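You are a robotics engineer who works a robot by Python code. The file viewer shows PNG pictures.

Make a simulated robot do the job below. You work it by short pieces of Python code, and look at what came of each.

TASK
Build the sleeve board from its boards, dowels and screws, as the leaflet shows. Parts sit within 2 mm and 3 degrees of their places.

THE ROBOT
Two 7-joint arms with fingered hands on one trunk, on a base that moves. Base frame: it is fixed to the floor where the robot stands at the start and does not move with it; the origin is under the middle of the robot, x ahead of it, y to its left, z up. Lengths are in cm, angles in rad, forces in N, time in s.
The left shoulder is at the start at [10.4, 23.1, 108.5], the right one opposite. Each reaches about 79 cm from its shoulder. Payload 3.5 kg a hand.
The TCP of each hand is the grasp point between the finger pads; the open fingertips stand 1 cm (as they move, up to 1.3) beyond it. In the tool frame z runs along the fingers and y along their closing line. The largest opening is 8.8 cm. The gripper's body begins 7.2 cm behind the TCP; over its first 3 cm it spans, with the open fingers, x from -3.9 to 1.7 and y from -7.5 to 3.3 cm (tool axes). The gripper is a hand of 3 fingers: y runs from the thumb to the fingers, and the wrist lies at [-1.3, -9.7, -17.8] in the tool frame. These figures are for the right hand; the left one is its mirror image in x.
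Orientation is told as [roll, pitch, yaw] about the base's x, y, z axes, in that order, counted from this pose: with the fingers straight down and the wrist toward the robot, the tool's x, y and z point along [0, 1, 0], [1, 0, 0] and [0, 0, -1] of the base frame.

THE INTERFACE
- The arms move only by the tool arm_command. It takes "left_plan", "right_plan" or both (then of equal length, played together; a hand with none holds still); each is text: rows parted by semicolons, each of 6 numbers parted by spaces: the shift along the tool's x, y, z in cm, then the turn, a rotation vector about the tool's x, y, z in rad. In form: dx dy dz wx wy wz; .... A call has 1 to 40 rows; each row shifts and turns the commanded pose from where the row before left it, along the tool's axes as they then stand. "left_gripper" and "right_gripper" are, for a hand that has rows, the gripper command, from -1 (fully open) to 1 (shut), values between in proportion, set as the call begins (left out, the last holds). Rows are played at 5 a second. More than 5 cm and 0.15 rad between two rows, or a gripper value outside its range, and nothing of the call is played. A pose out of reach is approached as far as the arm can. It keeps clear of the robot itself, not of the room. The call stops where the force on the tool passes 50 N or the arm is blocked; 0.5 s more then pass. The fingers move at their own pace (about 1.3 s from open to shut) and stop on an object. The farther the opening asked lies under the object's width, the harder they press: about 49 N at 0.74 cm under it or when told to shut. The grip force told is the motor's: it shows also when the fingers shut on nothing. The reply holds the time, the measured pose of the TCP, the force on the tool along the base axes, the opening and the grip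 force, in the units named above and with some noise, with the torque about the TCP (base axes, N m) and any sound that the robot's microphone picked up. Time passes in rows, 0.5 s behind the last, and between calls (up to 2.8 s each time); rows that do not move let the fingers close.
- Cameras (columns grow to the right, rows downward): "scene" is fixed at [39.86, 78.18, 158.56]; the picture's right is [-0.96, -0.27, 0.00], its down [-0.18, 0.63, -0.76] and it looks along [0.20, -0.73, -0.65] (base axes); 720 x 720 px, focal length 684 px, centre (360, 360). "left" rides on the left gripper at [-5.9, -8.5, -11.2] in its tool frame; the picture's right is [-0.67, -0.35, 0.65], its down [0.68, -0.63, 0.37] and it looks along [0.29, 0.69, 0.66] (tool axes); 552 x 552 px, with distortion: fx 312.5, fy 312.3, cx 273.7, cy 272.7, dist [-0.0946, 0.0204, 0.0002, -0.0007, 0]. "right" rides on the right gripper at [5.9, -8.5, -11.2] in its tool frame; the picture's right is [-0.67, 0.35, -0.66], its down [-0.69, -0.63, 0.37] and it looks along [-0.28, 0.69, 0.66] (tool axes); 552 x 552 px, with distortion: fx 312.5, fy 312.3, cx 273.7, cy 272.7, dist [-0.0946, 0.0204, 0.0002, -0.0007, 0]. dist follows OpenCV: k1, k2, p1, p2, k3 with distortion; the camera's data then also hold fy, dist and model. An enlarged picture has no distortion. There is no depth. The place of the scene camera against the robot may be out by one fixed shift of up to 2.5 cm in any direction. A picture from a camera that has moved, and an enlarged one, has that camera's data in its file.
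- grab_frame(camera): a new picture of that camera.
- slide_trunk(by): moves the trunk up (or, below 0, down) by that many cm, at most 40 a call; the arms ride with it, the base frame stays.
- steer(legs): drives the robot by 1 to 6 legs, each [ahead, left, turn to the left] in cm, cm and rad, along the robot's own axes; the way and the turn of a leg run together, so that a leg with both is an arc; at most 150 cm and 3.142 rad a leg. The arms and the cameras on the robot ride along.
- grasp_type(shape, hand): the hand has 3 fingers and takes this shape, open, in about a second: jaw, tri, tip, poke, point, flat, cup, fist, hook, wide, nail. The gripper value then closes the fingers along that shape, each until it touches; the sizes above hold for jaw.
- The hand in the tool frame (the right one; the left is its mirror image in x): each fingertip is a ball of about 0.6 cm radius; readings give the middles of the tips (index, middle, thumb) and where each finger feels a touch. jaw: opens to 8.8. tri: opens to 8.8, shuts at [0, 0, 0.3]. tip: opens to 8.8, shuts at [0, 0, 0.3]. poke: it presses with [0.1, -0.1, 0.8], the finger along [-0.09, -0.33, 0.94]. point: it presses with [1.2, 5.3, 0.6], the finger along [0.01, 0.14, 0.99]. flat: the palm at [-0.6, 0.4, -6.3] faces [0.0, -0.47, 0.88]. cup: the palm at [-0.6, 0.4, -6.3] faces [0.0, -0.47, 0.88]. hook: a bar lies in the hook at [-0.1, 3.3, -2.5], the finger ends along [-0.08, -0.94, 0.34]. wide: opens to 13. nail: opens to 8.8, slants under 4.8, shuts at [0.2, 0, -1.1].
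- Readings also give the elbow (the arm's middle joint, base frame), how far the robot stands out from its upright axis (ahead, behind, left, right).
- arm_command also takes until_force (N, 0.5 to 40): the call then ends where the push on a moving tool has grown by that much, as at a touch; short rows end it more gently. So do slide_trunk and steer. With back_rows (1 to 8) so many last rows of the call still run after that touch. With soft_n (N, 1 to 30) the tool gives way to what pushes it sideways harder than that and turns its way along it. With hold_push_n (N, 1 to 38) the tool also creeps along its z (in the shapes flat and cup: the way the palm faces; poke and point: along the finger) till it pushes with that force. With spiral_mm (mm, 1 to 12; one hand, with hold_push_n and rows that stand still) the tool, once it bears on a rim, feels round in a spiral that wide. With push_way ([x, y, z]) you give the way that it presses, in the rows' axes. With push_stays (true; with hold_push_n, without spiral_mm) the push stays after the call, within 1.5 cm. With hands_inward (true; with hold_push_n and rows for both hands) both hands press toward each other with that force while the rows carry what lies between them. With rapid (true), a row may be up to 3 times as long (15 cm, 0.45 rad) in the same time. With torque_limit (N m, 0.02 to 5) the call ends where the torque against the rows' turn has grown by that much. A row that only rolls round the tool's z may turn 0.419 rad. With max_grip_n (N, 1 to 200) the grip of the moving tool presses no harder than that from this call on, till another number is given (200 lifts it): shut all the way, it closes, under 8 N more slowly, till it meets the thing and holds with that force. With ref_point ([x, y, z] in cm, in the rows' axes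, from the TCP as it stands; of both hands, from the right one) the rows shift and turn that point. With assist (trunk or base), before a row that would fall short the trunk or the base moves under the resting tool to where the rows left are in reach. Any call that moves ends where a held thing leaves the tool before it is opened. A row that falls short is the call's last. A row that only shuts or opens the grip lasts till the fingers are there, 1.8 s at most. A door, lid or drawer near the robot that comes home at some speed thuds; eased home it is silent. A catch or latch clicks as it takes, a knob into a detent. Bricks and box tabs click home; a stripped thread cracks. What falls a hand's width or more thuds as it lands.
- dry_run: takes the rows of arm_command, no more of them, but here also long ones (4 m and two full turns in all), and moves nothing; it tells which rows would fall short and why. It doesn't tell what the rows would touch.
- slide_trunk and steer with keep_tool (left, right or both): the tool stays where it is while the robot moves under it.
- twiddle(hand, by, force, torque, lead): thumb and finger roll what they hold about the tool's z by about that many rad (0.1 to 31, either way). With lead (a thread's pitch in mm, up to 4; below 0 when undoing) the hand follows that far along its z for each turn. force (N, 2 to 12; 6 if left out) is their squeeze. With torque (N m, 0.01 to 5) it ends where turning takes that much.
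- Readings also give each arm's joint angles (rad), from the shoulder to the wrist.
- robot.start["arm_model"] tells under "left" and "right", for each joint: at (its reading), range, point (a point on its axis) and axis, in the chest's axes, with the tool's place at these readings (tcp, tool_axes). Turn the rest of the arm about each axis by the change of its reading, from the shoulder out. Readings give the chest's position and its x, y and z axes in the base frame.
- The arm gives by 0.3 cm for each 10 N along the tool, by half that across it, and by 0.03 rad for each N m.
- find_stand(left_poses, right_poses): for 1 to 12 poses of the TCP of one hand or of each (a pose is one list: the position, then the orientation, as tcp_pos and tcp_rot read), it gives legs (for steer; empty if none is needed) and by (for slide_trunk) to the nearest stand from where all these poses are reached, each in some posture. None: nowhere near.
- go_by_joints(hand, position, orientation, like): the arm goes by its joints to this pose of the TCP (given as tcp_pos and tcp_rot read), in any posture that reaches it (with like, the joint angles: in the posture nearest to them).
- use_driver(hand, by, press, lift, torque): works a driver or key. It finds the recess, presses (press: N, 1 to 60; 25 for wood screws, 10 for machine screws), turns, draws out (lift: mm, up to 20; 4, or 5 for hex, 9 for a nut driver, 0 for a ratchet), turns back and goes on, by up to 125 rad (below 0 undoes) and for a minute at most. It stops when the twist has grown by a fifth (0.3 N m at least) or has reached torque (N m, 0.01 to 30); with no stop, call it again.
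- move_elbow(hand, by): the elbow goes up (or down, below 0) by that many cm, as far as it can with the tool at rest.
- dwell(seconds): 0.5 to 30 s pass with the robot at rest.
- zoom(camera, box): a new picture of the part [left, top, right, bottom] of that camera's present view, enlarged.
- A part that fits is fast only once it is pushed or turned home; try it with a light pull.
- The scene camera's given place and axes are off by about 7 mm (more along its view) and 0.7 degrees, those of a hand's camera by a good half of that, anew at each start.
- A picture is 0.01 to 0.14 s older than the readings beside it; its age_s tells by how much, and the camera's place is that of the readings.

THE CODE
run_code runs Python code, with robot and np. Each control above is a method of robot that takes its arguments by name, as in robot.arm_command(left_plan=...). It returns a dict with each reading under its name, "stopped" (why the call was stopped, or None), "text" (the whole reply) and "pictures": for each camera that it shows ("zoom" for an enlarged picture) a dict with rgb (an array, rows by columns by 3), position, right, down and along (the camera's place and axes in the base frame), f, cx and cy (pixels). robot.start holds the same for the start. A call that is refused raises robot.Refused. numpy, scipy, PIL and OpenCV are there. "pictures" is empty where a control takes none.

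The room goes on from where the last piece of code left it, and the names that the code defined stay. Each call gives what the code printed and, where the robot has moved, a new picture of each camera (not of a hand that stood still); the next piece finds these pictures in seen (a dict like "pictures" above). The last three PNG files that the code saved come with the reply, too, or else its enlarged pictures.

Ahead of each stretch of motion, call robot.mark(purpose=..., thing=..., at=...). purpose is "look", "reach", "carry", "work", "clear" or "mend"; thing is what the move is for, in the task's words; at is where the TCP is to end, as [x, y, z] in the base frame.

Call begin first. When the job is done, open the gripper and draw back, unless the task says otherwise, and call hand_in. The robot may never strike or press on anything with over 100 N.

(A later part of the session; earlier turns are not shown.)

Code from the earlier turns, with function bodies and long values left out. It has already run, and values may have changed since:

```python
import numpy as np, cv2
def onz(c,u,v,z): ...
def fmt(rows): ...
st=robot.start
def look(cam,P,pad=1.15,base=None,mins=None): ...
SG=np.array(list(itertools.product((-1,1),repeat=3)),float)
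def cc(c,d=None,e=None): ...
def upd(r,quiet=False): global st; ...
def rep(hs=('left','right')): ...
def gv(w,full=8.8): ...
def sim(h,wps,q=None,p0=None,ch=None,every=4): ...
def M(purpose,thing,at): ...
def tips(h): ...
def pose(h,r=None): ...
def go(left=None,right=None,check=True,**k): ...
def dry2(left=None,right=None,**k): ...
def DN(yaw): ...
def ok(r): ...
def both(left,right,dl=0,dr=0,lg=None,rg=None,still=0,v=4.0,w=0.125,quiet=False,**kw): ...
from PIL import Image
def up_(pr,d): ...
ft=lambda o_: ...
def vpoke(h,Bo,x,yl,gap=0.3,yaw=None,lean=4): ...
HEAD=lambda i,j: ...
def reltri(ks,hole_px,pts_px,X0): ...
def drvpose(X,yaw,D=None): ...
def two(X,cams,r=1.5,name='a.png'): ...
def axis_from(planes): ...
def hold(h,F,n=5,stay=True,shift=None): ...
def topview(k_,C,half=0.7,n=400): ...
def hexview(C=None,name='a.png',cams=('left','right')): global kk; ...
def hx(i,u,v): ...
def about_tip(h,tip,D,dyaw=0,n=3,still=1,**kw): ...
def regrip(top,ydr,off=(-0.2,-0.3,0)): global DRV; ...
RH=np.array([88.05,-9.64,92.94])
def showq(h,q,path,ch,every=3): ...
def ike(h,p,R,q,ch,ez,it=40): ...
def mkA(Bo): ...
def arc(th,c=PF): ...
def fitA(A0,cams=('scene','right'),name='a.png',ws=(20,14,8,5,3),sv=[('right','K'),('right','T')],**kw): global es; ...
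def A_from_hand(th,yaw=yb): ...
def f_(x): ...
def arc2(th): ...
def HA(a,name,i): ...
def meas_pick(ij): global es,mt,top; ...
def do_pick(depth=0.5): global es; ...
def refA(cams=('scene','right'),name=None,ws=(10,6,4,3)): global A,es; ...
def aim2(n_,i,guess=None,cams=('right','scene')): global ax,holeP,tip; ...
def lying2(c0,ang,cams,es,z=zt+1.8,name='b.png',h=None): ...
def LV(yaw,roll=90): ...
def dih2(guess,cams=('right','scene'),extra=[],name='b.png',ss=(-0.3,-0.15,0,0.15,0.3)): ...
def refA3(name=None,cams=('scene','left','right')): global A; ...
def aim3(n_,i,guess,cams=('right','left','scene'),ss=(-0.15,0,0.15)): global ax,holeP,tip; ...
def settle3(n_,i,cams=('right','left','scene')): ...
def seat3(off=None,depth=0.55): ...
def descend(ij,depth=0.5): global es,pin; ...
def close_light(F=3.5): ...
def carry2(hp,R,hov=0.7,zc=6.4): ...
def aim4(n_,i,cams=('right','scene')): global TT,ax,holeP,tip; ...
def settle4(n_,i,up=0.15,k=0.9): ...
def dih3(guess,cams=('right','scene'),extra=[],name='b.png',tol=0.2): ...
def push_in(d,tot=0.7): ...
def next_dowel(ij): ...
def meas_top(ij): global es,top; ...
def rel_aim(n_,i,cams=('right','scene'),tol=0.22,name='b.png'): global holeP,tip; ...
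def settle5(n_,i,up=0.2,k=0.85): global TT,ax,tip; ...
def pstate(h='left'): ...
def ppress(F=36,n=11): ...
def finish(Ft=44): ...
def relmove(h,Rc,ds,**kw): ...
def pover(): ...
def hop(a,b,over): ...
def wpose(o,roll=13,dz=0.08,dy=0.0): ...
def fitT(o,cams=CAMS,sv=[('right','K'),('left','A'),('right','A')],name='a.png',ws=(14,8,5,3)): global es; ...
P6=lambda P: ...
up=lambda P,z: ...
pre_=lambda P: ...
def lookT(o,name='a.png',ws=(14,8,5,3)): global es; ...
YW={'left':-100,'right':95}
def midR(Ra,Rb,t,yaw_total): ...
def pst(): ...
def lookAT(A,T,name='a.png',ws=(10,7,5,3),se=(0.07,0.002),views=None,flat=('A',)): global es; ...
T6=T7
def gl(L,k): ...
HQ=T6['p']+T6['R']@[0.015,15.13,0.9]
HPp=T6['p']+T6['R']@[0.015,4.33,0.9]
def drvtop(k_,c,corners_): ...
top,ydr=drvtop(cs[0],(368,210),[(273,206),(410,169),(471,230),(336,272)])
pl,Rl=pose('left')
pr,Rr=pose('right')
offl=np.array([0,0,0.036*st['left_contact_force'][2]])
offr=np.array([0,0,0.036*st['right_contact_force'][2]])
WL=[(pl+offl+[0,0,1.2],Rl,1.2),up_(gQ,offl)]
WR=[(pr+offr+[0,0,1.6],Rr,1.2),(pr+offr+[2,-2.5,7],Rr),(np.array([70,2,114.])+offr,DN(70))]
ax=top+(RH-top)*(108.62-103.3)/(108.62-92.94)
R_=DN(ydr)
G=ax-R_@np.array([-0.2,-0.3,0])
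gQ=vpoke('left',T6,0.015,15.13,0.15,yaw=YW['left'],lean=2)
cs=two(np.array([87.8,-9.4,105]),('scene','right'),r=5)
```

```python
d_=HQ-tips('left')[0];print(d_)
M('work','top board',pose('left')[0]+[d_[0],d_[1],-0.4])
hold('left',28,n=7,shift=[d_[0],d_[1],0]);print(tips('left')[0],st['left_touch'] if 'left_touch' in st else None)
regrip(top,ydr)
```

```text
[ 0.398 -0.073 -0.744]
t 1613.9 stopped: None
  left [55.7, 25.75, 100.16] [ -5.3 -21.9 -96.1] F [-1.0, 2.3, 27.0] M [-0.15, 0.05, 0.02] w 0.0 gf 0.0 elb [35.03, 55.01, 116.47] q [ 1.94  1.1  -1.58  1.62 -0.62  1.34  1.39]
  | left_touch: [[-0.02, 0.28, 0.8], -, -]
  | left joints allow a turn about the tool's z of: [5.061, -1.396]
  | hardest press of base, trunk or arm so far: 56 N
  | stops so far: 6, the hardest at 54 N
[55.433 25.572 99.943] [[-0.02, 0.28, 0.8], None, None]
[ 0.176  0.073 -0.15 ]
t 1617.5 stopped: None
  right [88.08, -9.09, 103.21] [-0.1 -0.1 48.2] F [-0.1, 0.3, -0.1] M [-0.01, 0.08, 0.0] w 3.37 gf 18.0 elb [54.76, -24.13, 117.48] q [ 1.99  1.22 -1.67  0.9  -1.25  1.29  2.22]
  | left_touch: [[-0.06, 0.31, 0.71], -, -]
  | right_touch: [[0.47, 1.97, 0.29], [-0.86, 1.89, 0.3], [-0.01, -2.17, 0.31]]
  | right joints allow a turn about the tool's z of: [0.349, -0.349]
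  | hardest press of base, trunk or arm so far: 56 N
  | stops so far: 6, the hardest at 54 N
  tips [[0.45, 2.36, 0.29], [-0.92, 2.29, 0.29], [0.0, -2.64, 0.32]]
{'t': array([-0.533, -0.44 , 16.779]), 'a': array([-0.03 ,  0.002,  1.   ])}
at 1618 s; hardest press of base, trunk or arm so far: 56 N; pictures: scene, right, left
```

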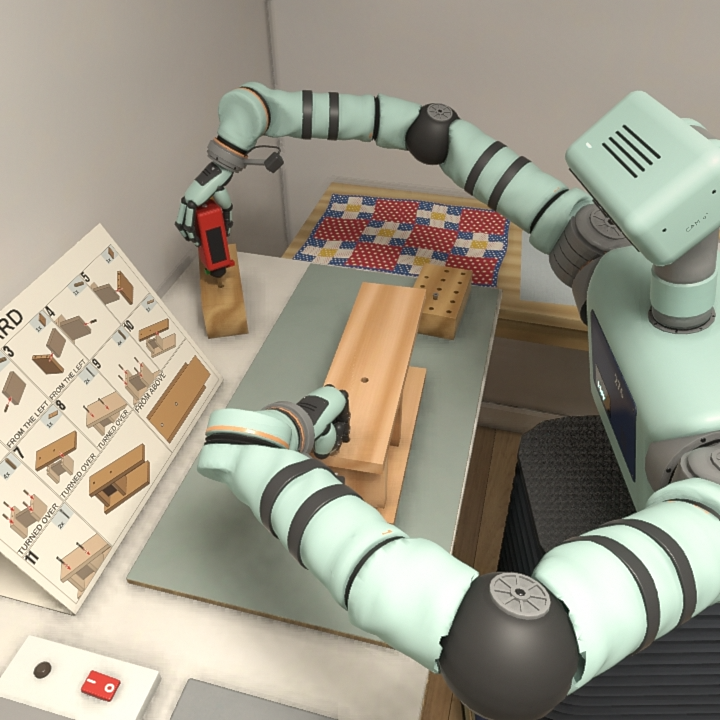

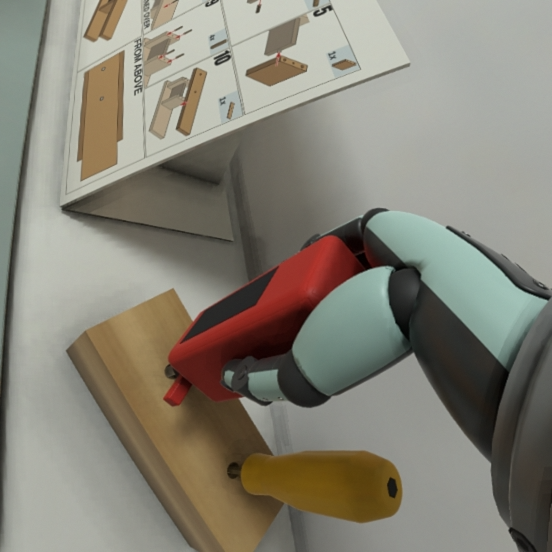

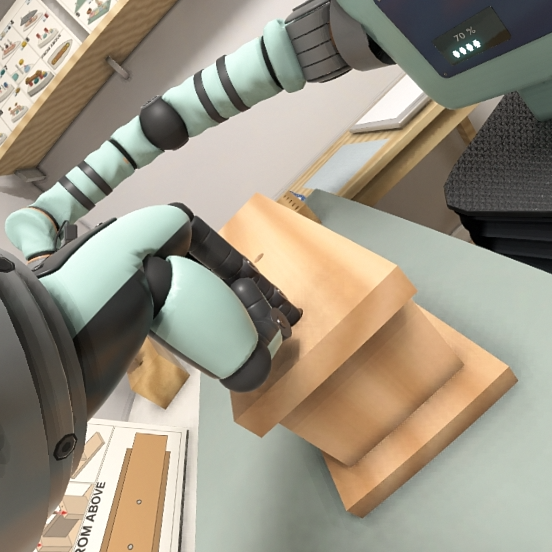

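```python
S1=HEAD(0,1);S2=HEAD(1,2)
DRV=dict(t=np.array([-0.5,-0.8,16.8]),a=np.array([-0.02,-0.02,1.]));DRV['a']/=np.linalg.norm(DRV['a'])
p,R=pose('right')
W=[(p+[0,0,8.2],R,1.5),(p+[-4,-1,10.5],R,3),drvpose([66,-15.5,96.5],85),drvpose(S1+[1.5,0,3.0],100)+(3,),drvpose(S1+[0,0,1.0],100)+(1.2,)]
t=dry2(right=W);print(t[:200]);sim('right',W)
if t.startswith('every'):
    M('carry','electric driver',W[-1][0])
    ok(go(right=W,still=1));print(st['right_fingertips'],st['left_contact_force'])
    kk=two(S1+[0,0,0.5],('scene','right'),r=1.5)
```

```text
every row is in reach
right fingertips at the last pose, as now bent (base frame): [[50.6, -14.1, 110.3], [51.9, -13.9, 110.3], [51.9, -18.8, 110.2]]
0 [ 87.8  -9.2 105. ] q [ 2.02  1.2  -1.68  0.86 -1.26  1.33  2.2 ] elb [ 55. -24. 118.] wr [ 82. -17. 123.] err 0.000
4 [ 88.   -9.1 110.8] q [ 2.12  1.08 -1.71  0.59 -1.29  1.55  2.05] elb [ 55. -20. 120.] wr [ 82. -17. 129.] err 0.000
8 [ 77.5 -11.9 113.6] q [ 2.26  1.48 -1.71  1.2  -1.3   1.6   2.05] elb [ 48. -30. 122.] wr [ 74. -21. 131.] err 0.000
12 [ 64.1 -15.2 113.2] q [ 2.34  1.81 -1.67  1.6  -1.27  1.87  1.69] elb [ 42. -37. 119.] wr [ 65. -25. 131.] err 0.000
16 [ 52.9 -16.5 112.4] q [ 2.42  2.07 -1.6   1.95 -1.25  2.04  1.6 ] elb [ 36. -40. 116.] wr [ 56. -26. 130.] err 0.000
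18 [ 51.5 -16.5 110.5] q [ 2.41  2.13 -1.62  2.04 -1.24  1.99  1.62] elb [ 34. -41. 115.] wr [ 55. -26. 128.] err 0.000
rows 22
t 1622.8 stopped: None
  right [51.35, -16.33, 110.47] [ 1.1 -1.1 99.6] F [0.1, -0.3, -2.6] M [0.04, 0.01, 0.0] w 3.26 gf 18.2 elb [34.56, -40.76, 114.54] q [ 2.45  2.14 -1.64  2.05 -1.25  1.99  1.65]
  | left_touch: [[-0.13, 0.0, 0.84], -, -]
  | right_touch: [[0.54, 1.92, 0.34], [-0.89, 1.99, 0.37], [-0.06, -2.22, 0.26]]
  | right joints allow a turn about the tool's z of: [1.222, -1.222]
  | hardest press of base, trunk or arm so far: 56 N
  | stops so far: 6, the hardest at 54 N
[[0.46, 2.29, 0.35], [-1.02, 2.27, 0.28], [-0.09, -2.55, 0.21]] [0.3, -4.8, 28.5]
at 1623 s; hardest press of base, trunk or arm so far: 56 N; pictures: scene, right, a.png
```

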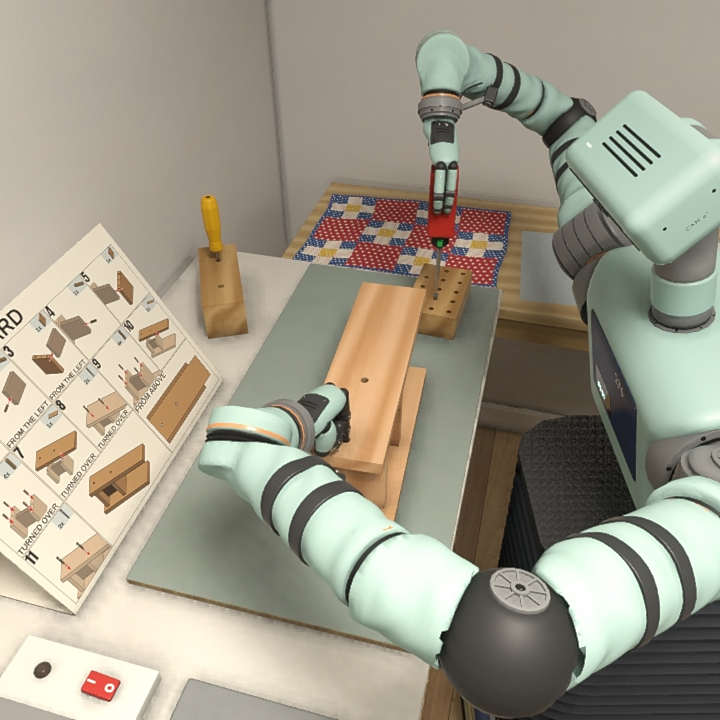

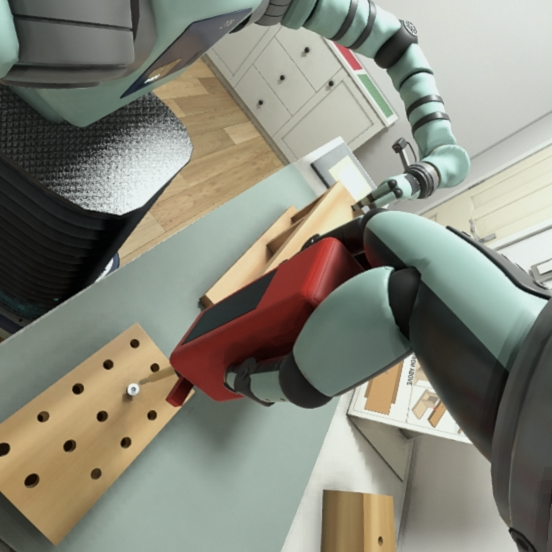

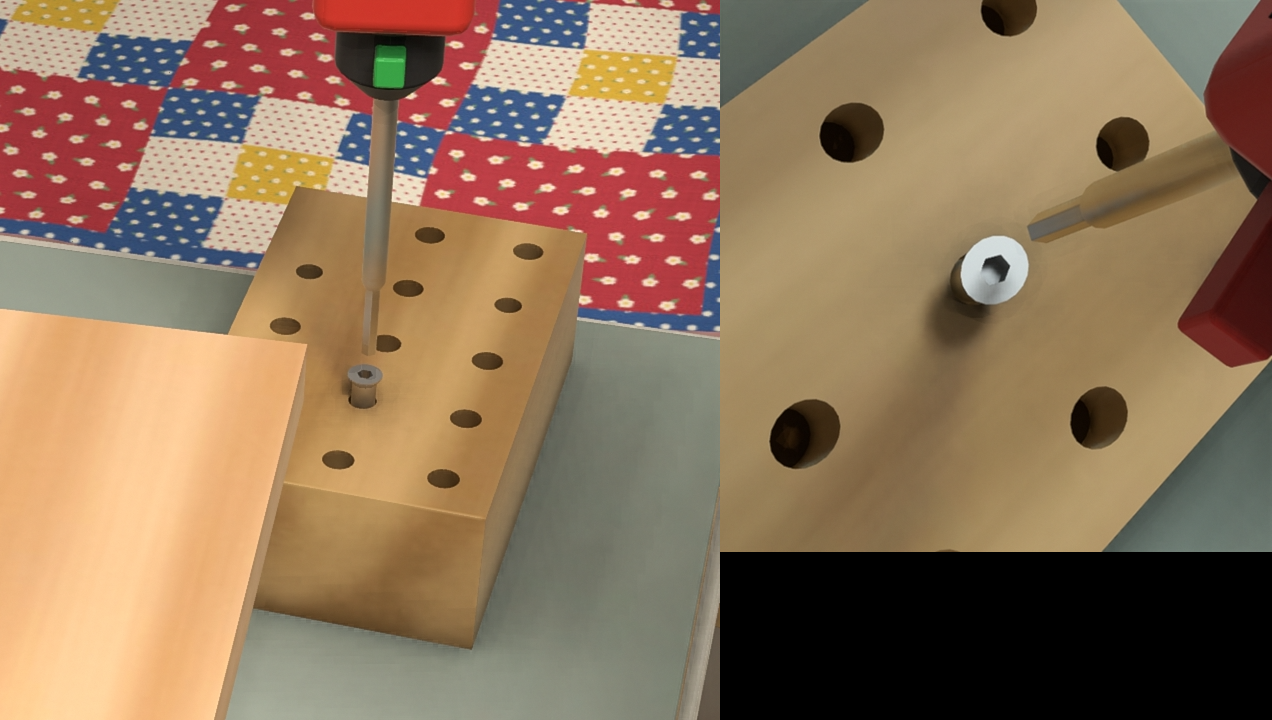

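```python
hexview(S1+[0,0,0.4],cams=('scene','right'))
Image.fromarray(topview(kk[1],S1,0.7,500)).save('b.png')
```

```text
at 1623 s; hardest press of base, trunk or arm so far: 56 N; pictures: a.png, b.png
```

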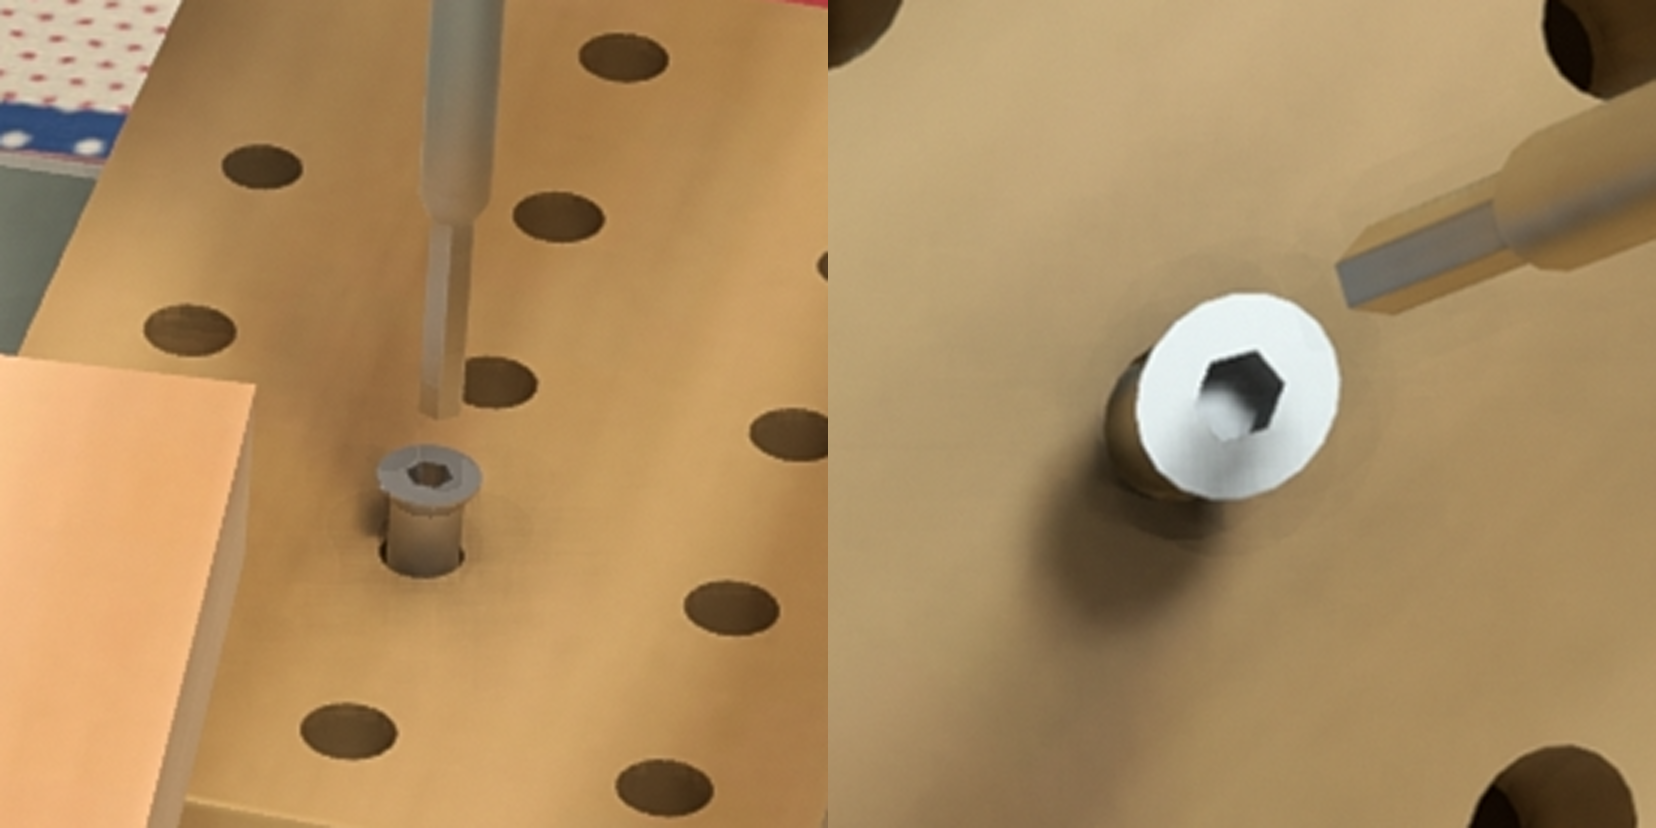

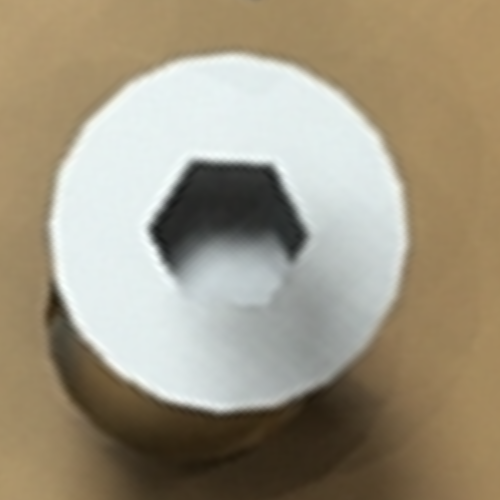

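```python
def bitmeas(H,hs,hr,ts,verts,us=None,ur=None):
    global DRV
    V=np.array([hx(1,*v) for v in verts]);tr=(V[0]+V[-1])/2
    o=reltri(kk,[hx(0,*hs),hx(1,*hr)],[[hx(0,*ts),tuple(tr)]],H)[0]
    X=np.array([onz(kk[1],*v,H[2]+o[2]) for v in V]);C=(X[0]+X[-1])/2;a=np.degrees(np.arctan2(*(X-C)[:,[1,0]].T));print('radii',np.linalg.norm(X-C,axis=1).round(3),'angles',a.round(1),(a%60).round(1))
    p,R=pose('right');d=R@DRV['a']
    if us is not None: d=axis_from([(kk[0],hx(0,*ts),hx(0,*us)),(kk[1],tuple(tr),hx(1,*ur))])
    D=dict(t=R.T@(H+o-p),a=R.T@d);print(D)
    return o,np.degrees(np.angle(np.exp(6j*np.radians(a)).mean()))/6,D
o,ang,D_=bitmeas(S1,(429,474),(1240,395),(440,408),[(1364,227),(1336,265),(1349,306),(1394,315)],us=(467,10),ur=(1640,166));print(ang)
```

```text
[-0.119  0.506  1.115] [0.004, 0.004]
radii [0.233 0.217 0.214 0.233] angles [ 157.  -144.5  -85.1  -23. ] [37.  35.5 34.9 37. ]
axis [-0.009 -0.009 -1.   ] lean [-0.5 -0.5] cond [1.36 0.4 ]
{'t': array([-0.594, -0.513, 16.669]), 'a': array([-0.01 , -0.027,  1.   ])}
-23.880535761849547
at 1623 s; hardest press of base, trunk or arm so far: 56 N; pictures: none, as the robot has not moved
```

```python
DRV=dict(t=D_['t'],a=(D_['a']+np.array([-0.03,0.002,1.])*0.5)/np.linalg.norm(D_['a']+np.array([-0.03,0.002,1.])*0.5))
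yw=np.degrees(st['right_tcp_rot'][2])+22
g=drvpose(S1+[0,0,0.25],yw)
M('reach','screw',g[0])
ok(go(right=[g],v=0.4,w=0.1,still=1));hexview(S1+[0,0,0.1],cams=('scene','right'))
print(pose('right')[0]+pose('right')[1]@DRV['t']-S1)
```

```text
rows 7
t 1624.4 stopped: None
  right [51.38, -17.03, 109.66] [  0.8  -1.2 121.6] F [-0.5, 0.3, -2.9] M [-0.02, 0.02, -0.01] w 3.27 gf 18.0 elb [36.38, -39.92, 116.32] q [ 2.37  2.04 -1.65  1.98 -1.27  2.2   1.17]
  | left_touch: [[-0.11, 0.01, 0.84], -, -]
  | right_touch: [[0.49, 1.94, 0.27], [-0.9, 1.97, 0.34], [0.14, -2.23, 0.34]]
  | right joints allow a turn about the tool's z of: [1.571, -0.698]
  | hardest press of base, trunk or arm so far: 56 N
  | stops so far: 6, the hardest at 54 N
[ 0.016 -0.01   0.306]
at 1624 s; hardest press of base, trunk or arm so far: 56 N; pictures: scene, right, a.png
```

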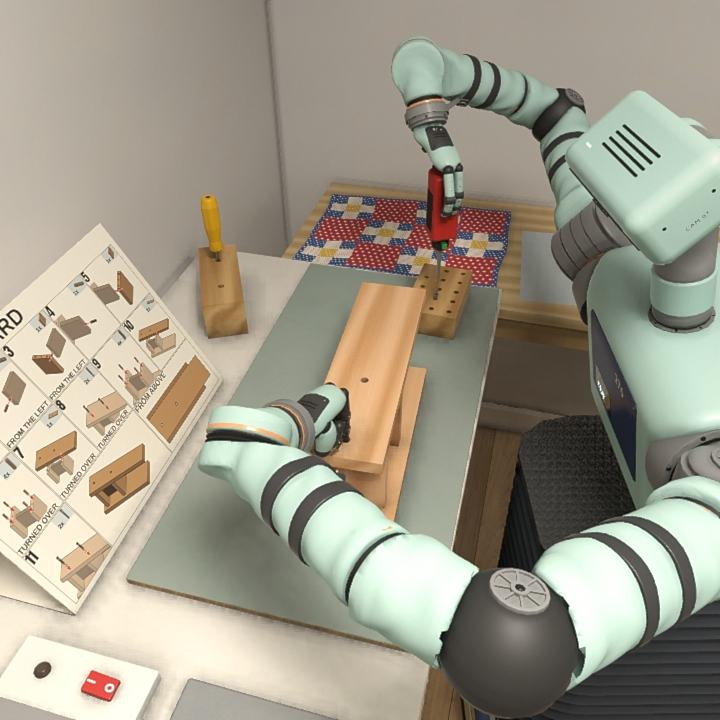

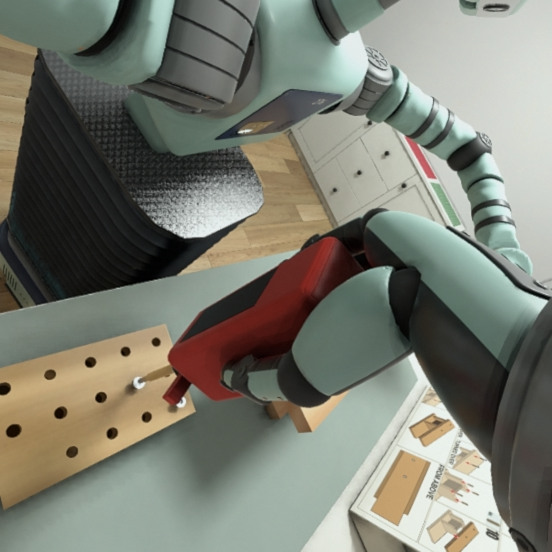

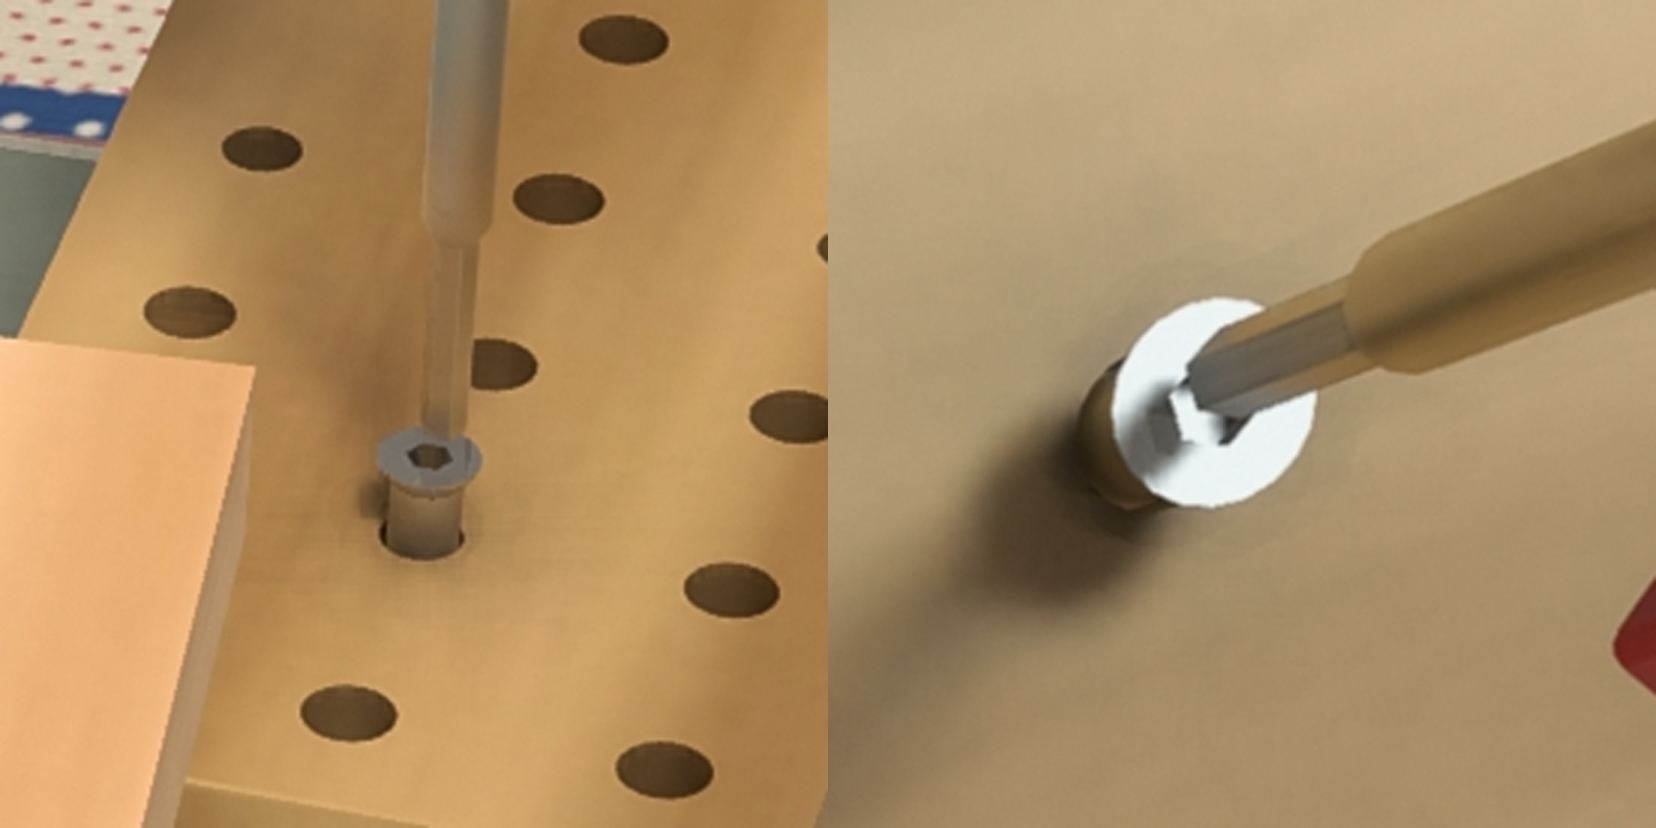

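```python
o,ang,D_=bitmeas(S1,(429,457),(1214,401),(443,428),[(1217,329),(1186,366),(1197,407),(1241,418)]);print(ang)
```

```text
[-0.104 -0.017  0.34 ] [0.004, 0.004]
radii [0.226 0.215 0.212 0.226] angles [ 175.6 -124.2  -66.2   -4.4] [55.6 55.8 53.8 55.6]
{'t': array([-0.488, -0.454, 16.637]), 'a': array([-0.017, -0.018,  1.   ])}
-4.790498591127751
at 1624 s; hardest press of base, trunk or arm so far: 56 N; pictures: none, as the robot has not moved
```

```python
DRV['t']=D_['t']
about_tip('right',S1+o,[0.085,0.015,-0.2],dyaw=2.5,n=2,still=1);hexview(S1+[0,0,0.1],cams=('scene','right'))
print(pose('right')[0]+pose('right')[1]@DRV['t']-S1)
```

```text
[0.003 0.065 0.2  ]
at 1625 s; hardest press of base, trunk or arm so far: 56 N; pictures: scene, a.png
```

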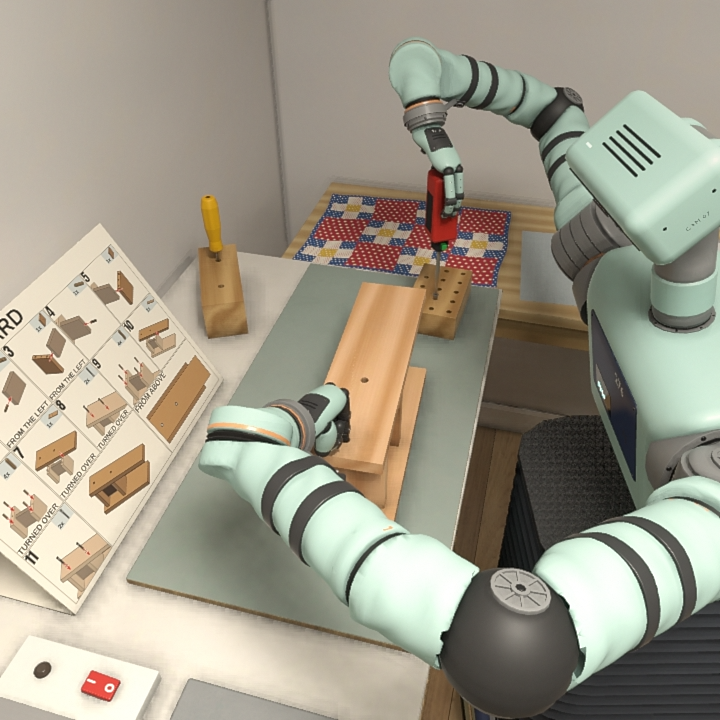

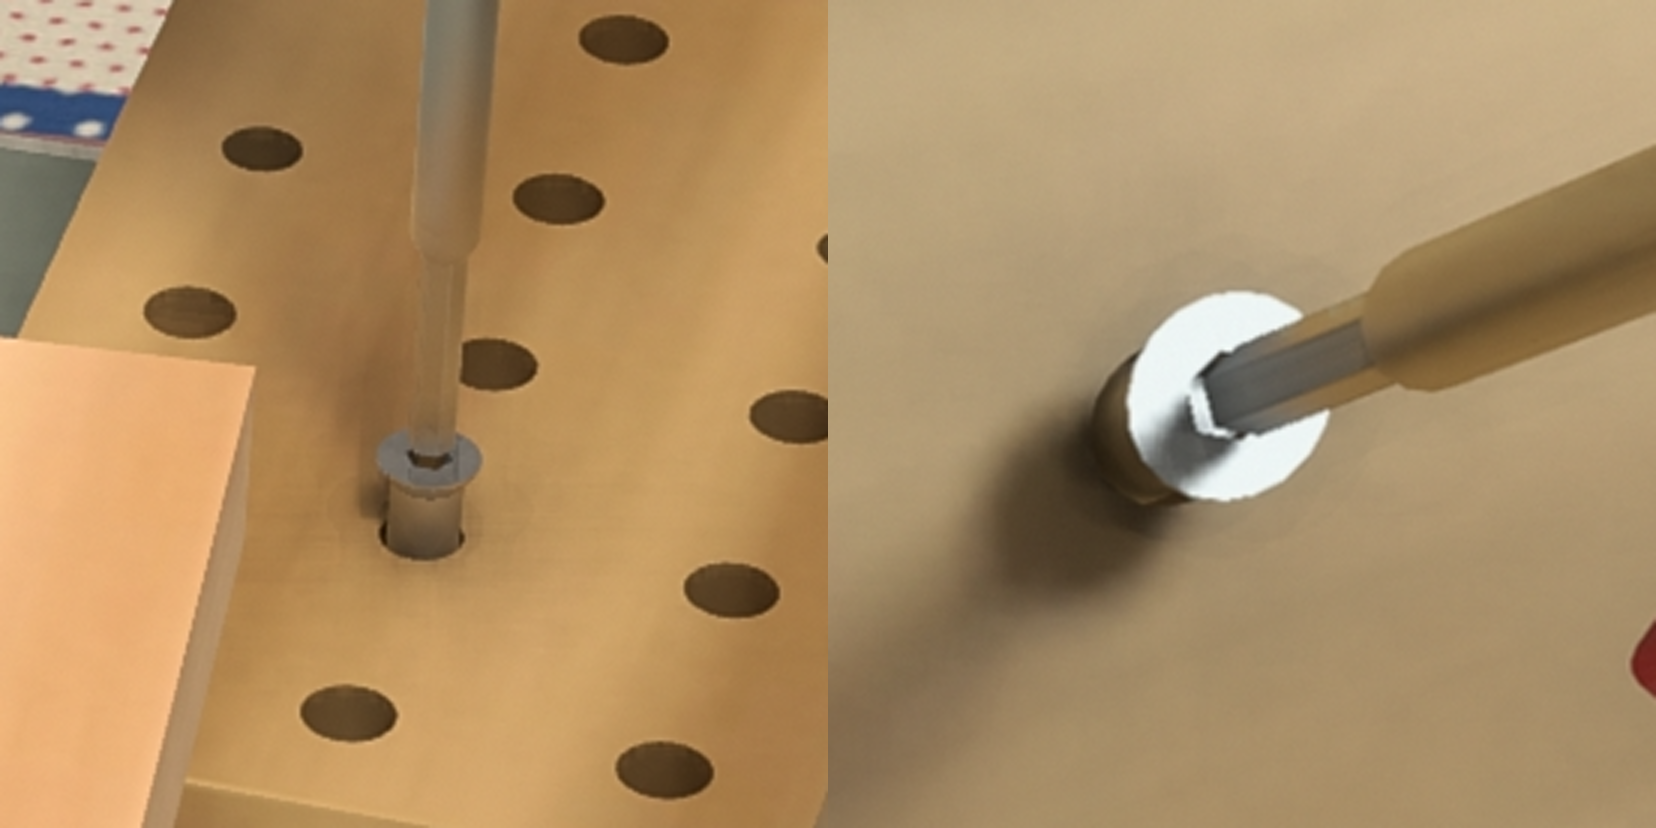

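```python
o,ang,D_=bitmeas(S1,(429,457),(1229,395),(433,445),[(1232,345),(1203,380),(1216,423),(1259,435)]);print(ang)
if np.linalg.norm(o[:2])<0.06:
    M('work','screw',pose('right')[0]-[0,0,0.5])
    R_=pose('right')[1];rows=[np.r_[R_.T@np.array([-o[0]*0.6,-o[1]*0.6,-0.05]),0,0,0]]+[np.r_[R_.T@np.array([0,0,-0.09]),0,0,0]]*8
    r=ok(upd(robot.arm_command(right_plan=fmt(rows),until_force=3.5),True));rep(('right',));print(pose('right')[0]+pose('right')[1]@DRV['t']-S1)
    hexview(S1+[0,0,0.1],cams=('scene','right'))
```

```text
[-0.012  0.021  0.157] [0.02, 0.02]
radii [0.231 0.216 0.202 0.231] angles [ 179.6 -124.9  -61.7   -0.4] [59.6 55.1 58.3 59.6]
{'t': array([-0.451, -0.483, 16.681]), 'a': array([-0.017, -0.018,  1.   ])}
-1.859336957935484
t 1627.4 stopped: stopped in row 9 (right hand): the force on the tool changed by as much as was asked; the commanded pose now lies on the row's line, as far along as the tool got
  right [51.6, -16.83, 109.07] [  0.9  -1.2 124. ] F [-0.9, 0.1, -3.9] M [-0.02, 0.03, 0.01] w 3.26 gf 18.2 elb [36.9, -39.99, 116.27] q [ 2.35  2.03 -1.66  1.98 -1.27  2.2   1.12]
  | left_touch: [[0.25, 0.01, 0.65], -, -]
  | right_touch: [[0.51, 2.0, 0.31], [-0.99, 1.88, 0.37], [-0.04, -2.19, 0.28]]
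  | right joints allow a turn about the tool's z of: [1.571, -0.698]
  | hardest press of base, trunk or arm so far: 56 N
  | stops so far: 6, the hardest at 54 N
  | stopped in row 9 (right hand): the force on the tool changed by as much as was asked; the commanded pose now lies on the row's line, as far along as the tool got
[ 0.086  0.176 -0.25 ]
at 1627 s; hardest press of base, trunk or arm so far: 56 N; pictures: scene, right, a.png
```

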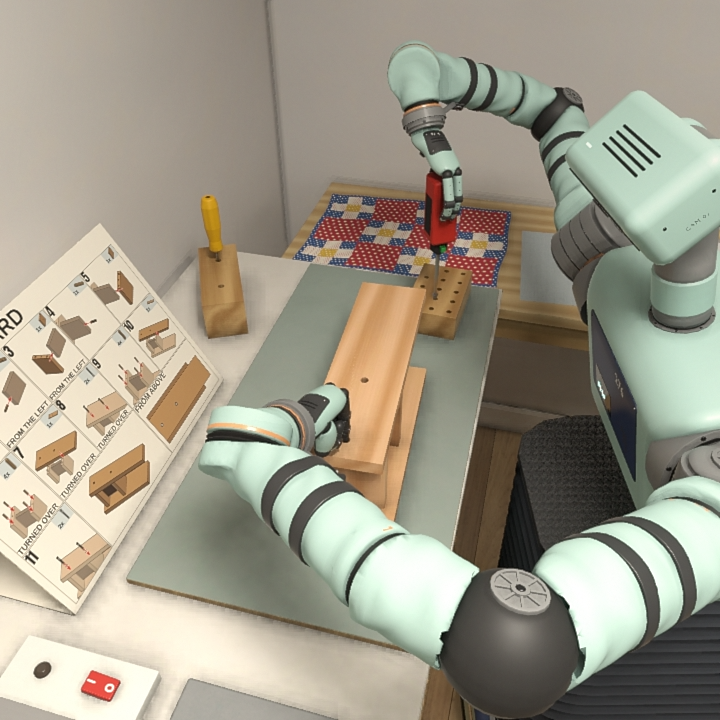

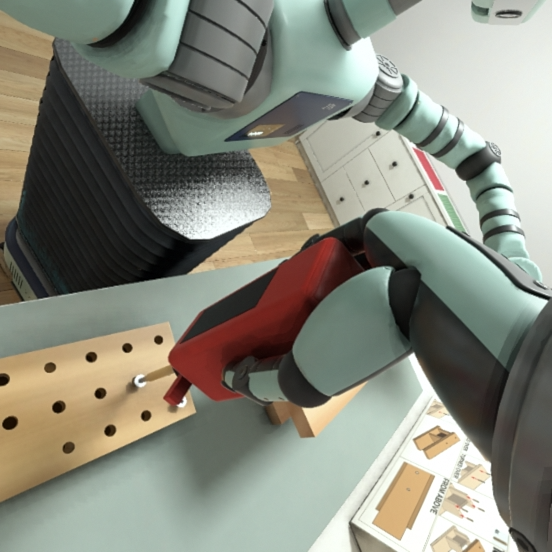

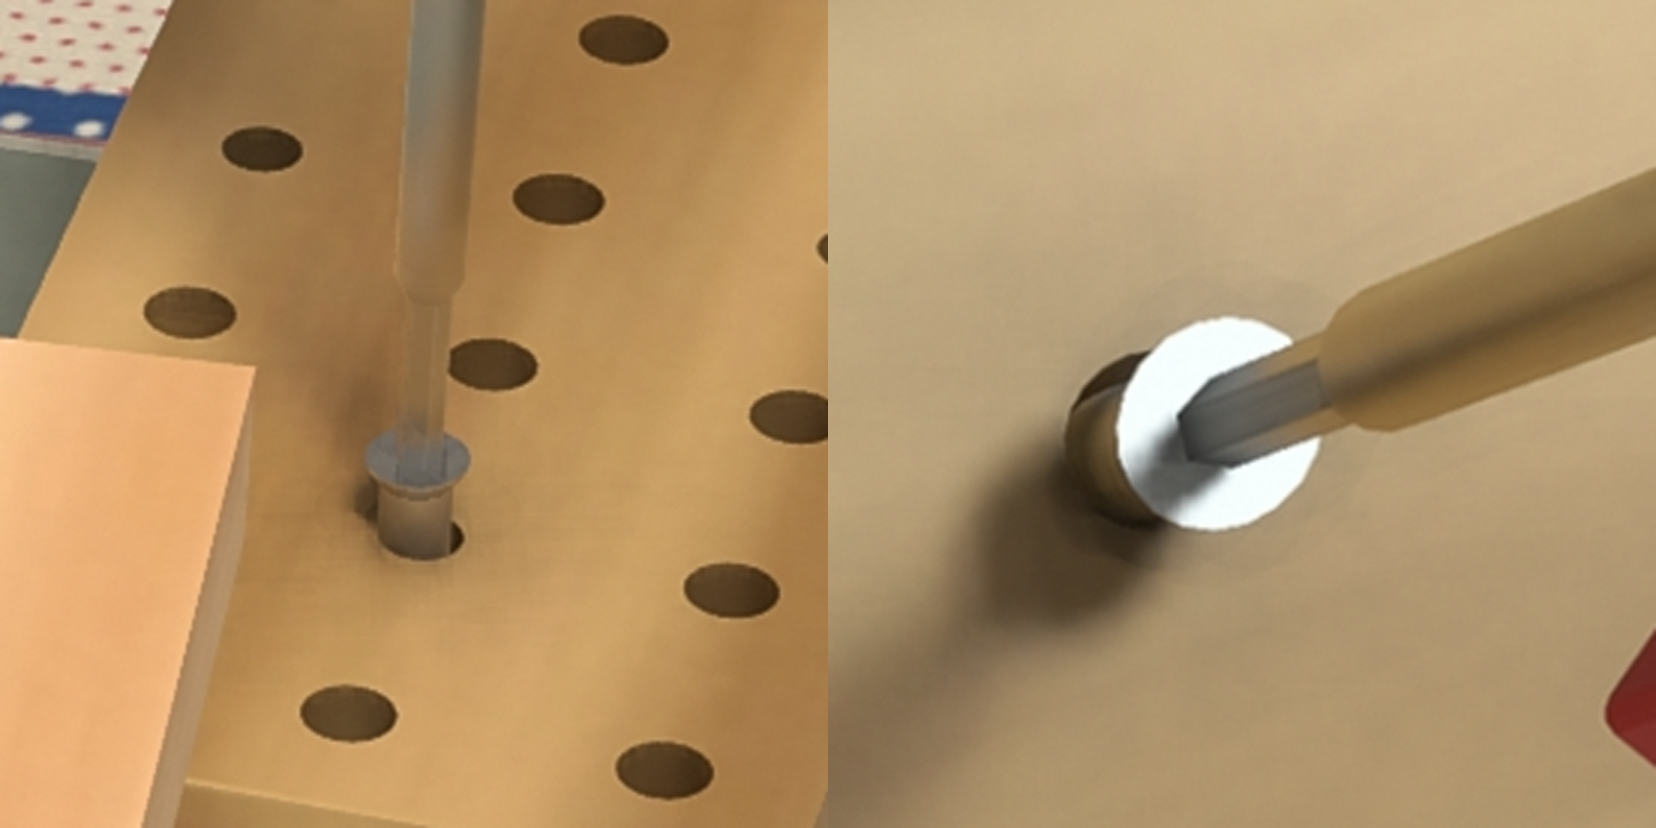

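```python
R_=pose('right')[1];rows=[np.r_[R_.T@np.array([-0.06,-0.06,0.15]),0,0,0]]+[np.r_[R_.T@np.array([-0.02,-0.02,0.3]),0,0,0]]*2+[np.r_[R_.T@np.array([0,0,0.45]),0,0,0]]*2
M('carry','screw',pose('right')[0]+[0,0,4.6])
r=ok(upd(robot.arm_command(right_plan=fmt(rows)),True));rep(('right',));print(pose('right')[0]+pose('right')[1]@DRV['t']-S1)
hexview(S1+[0,0,0.4],cams=('scene','right'))
```

```text
t 1628.8 stopped: None
  right [51.55, -17.02, 110.72] [  0.9  -1.2 124. ] F [0.5, 0.7, -2.5] M [0.01, 0.03, 0.02] w 3.25 gf 17.8 elb [37.15, -39.64, 116.72] q [ 2.36  2.01 -1.62  1.95 -1.29  2.26  1.11]
  | left_touch: [[0.24, -0.01, 0.68], -, -]
  | right_touch: [[0.51, 2.0, 0.35], [-0.86, 1.96, 0.37], [-0.16, -2.13, 0.31]]
  | right joints allow a turn about the tool's z of: [1.571, -0.698]
  | hardest press of base, trunk or arm so far: 56 N
  | stops so far: 6, the hardest at 54 N
[ 0.036 -0.014  1.4  ]
at 1629 s; hardest press of base, trunk or arm so far: 56 N; pictures: scene, right, a.png
```

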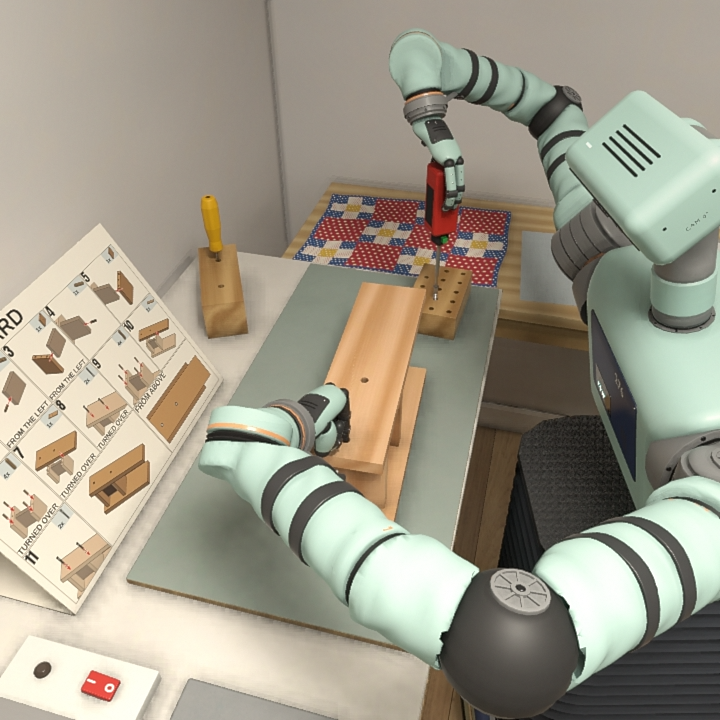

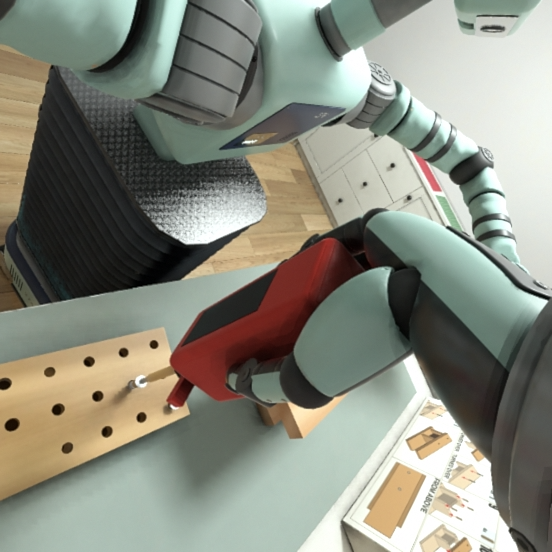

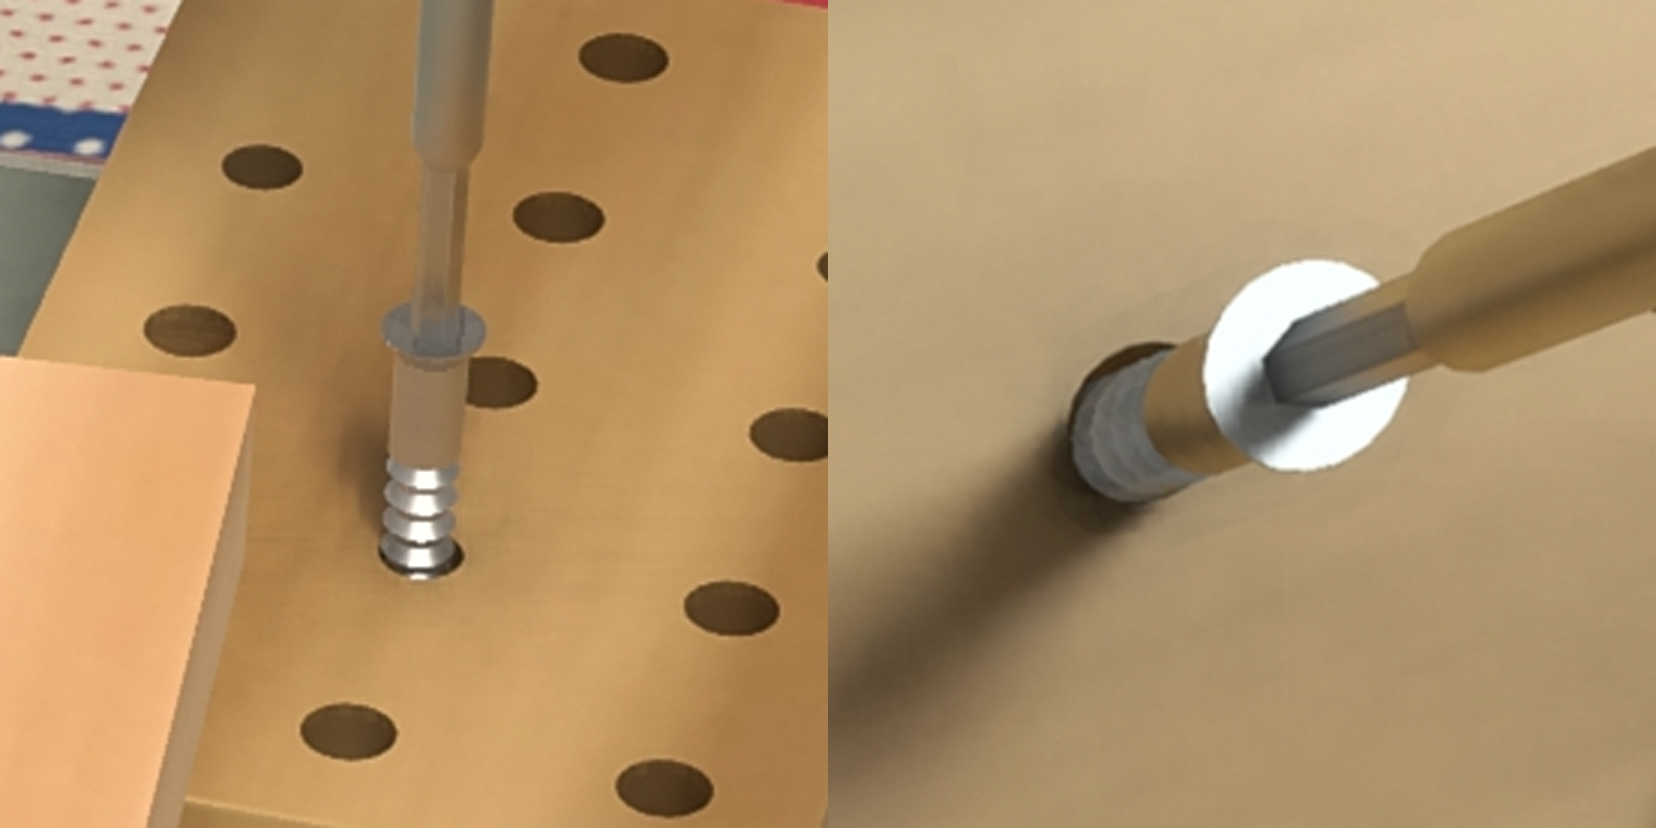

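```python
p,R=pose('right')
SL=3.75
W=[(p+[0,0,3.0],R,0.6),(p+[0.3,1.0,8.5],R,2.0),drvpose([52.6,-10.5,HPp[2]+SL+2.3],118)+(2.5,),drvpose(HPp+[-0.4,-3,SL+2.0],110)+(3,),drvpose(HPp+[0,0,SL+0.8],110)+(1.0,)]
t=dry2(right=W);print(t[:200]);sim('right',W,every=8)
if t.startswith('every'):
    M('carry','screw',W[-1][0])
    ok(go(right=W,still=1));print(st['right_fingertips'],st['left_contact_force'])
    kk=two(HPp+[0,0,2],('scene','right'),r=2.5);kl=cc(look('left',HPp+[0,0,2]+SG*3,1.0));Image.fromarray(kl['rgb']).save('b.png')
```

```text
every row is in reach
right fingertips at the last pose, as now bent (base frame): [[54.0, 16.8, 120.4], [55.3, 17.4, 120.3], [56.4, 12.5, 120.5]]
0 [ 51.2 -17.1 111.5] q [ 2.37  2.   -1.61  1.93 -1.29  2.28  1.11] elb [ 37. -40. 117.] wr [ 58. -25. 129.] err 0.000
8 [ 52.1 -13.1 120.9] q [ 2.48  1.76 -1.5   1.68 -1.28  2.4   1.28] elb [ 42. -36. 121.] wr [ 59. -21. 139.] err 0.000
16 [ 54.9   9.6 122.2] q [ 2.46  1.2  -1.46  1.54 -1.02  1.72  1.98] elb [ 49. -23. 127.] wr [ 60.   1. 140.] err 0.000
20 [ 55.6  14.8 120.9] q [ 2.44  1.06 -1.47  1.47 -1.02  1.62  2.05] elb [ 51. -19. 128.] wr [ 60.   6. 139.] err 0.000
rows 25
t 1634.0 stopped: None
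  right [55.06, 14.88, 121.02] [  1.1  -0.9 110.5] F [-0.2, -0.1, 10.2] M [-0.24, -0.03, 0.05] w 3.32 gf 18.1 elb [50.93, -19.04, 127.85] q [ 2.44  1.07 -1.45  1.48 -1.02  1.63  2.06]
  | left_touch: [[0.2, 0.02, 0.69], -, -]
  | right_touch: [[0.52, 1.93, 0.27], [-0.95, 1.86, 0.24], [-0.03, -2.3, 0.35]]
  | right joints allow a turn about the tool's z of: [0.698, -1.047]
  | hardest press of base, trunk or arm so far: 56 N
  | stops so far: 6, the hardest at 54 N
[[0.46, 2.29, 0.35], [-0.89, 2.22, 0.32], [0.03, -2.67, 0.24]] [0.7, -4.6, 26.9]
at 1637 s; hardest press of base, trunk or arm so far: 56 N; pictures: scene, right, a.png, b.png
```

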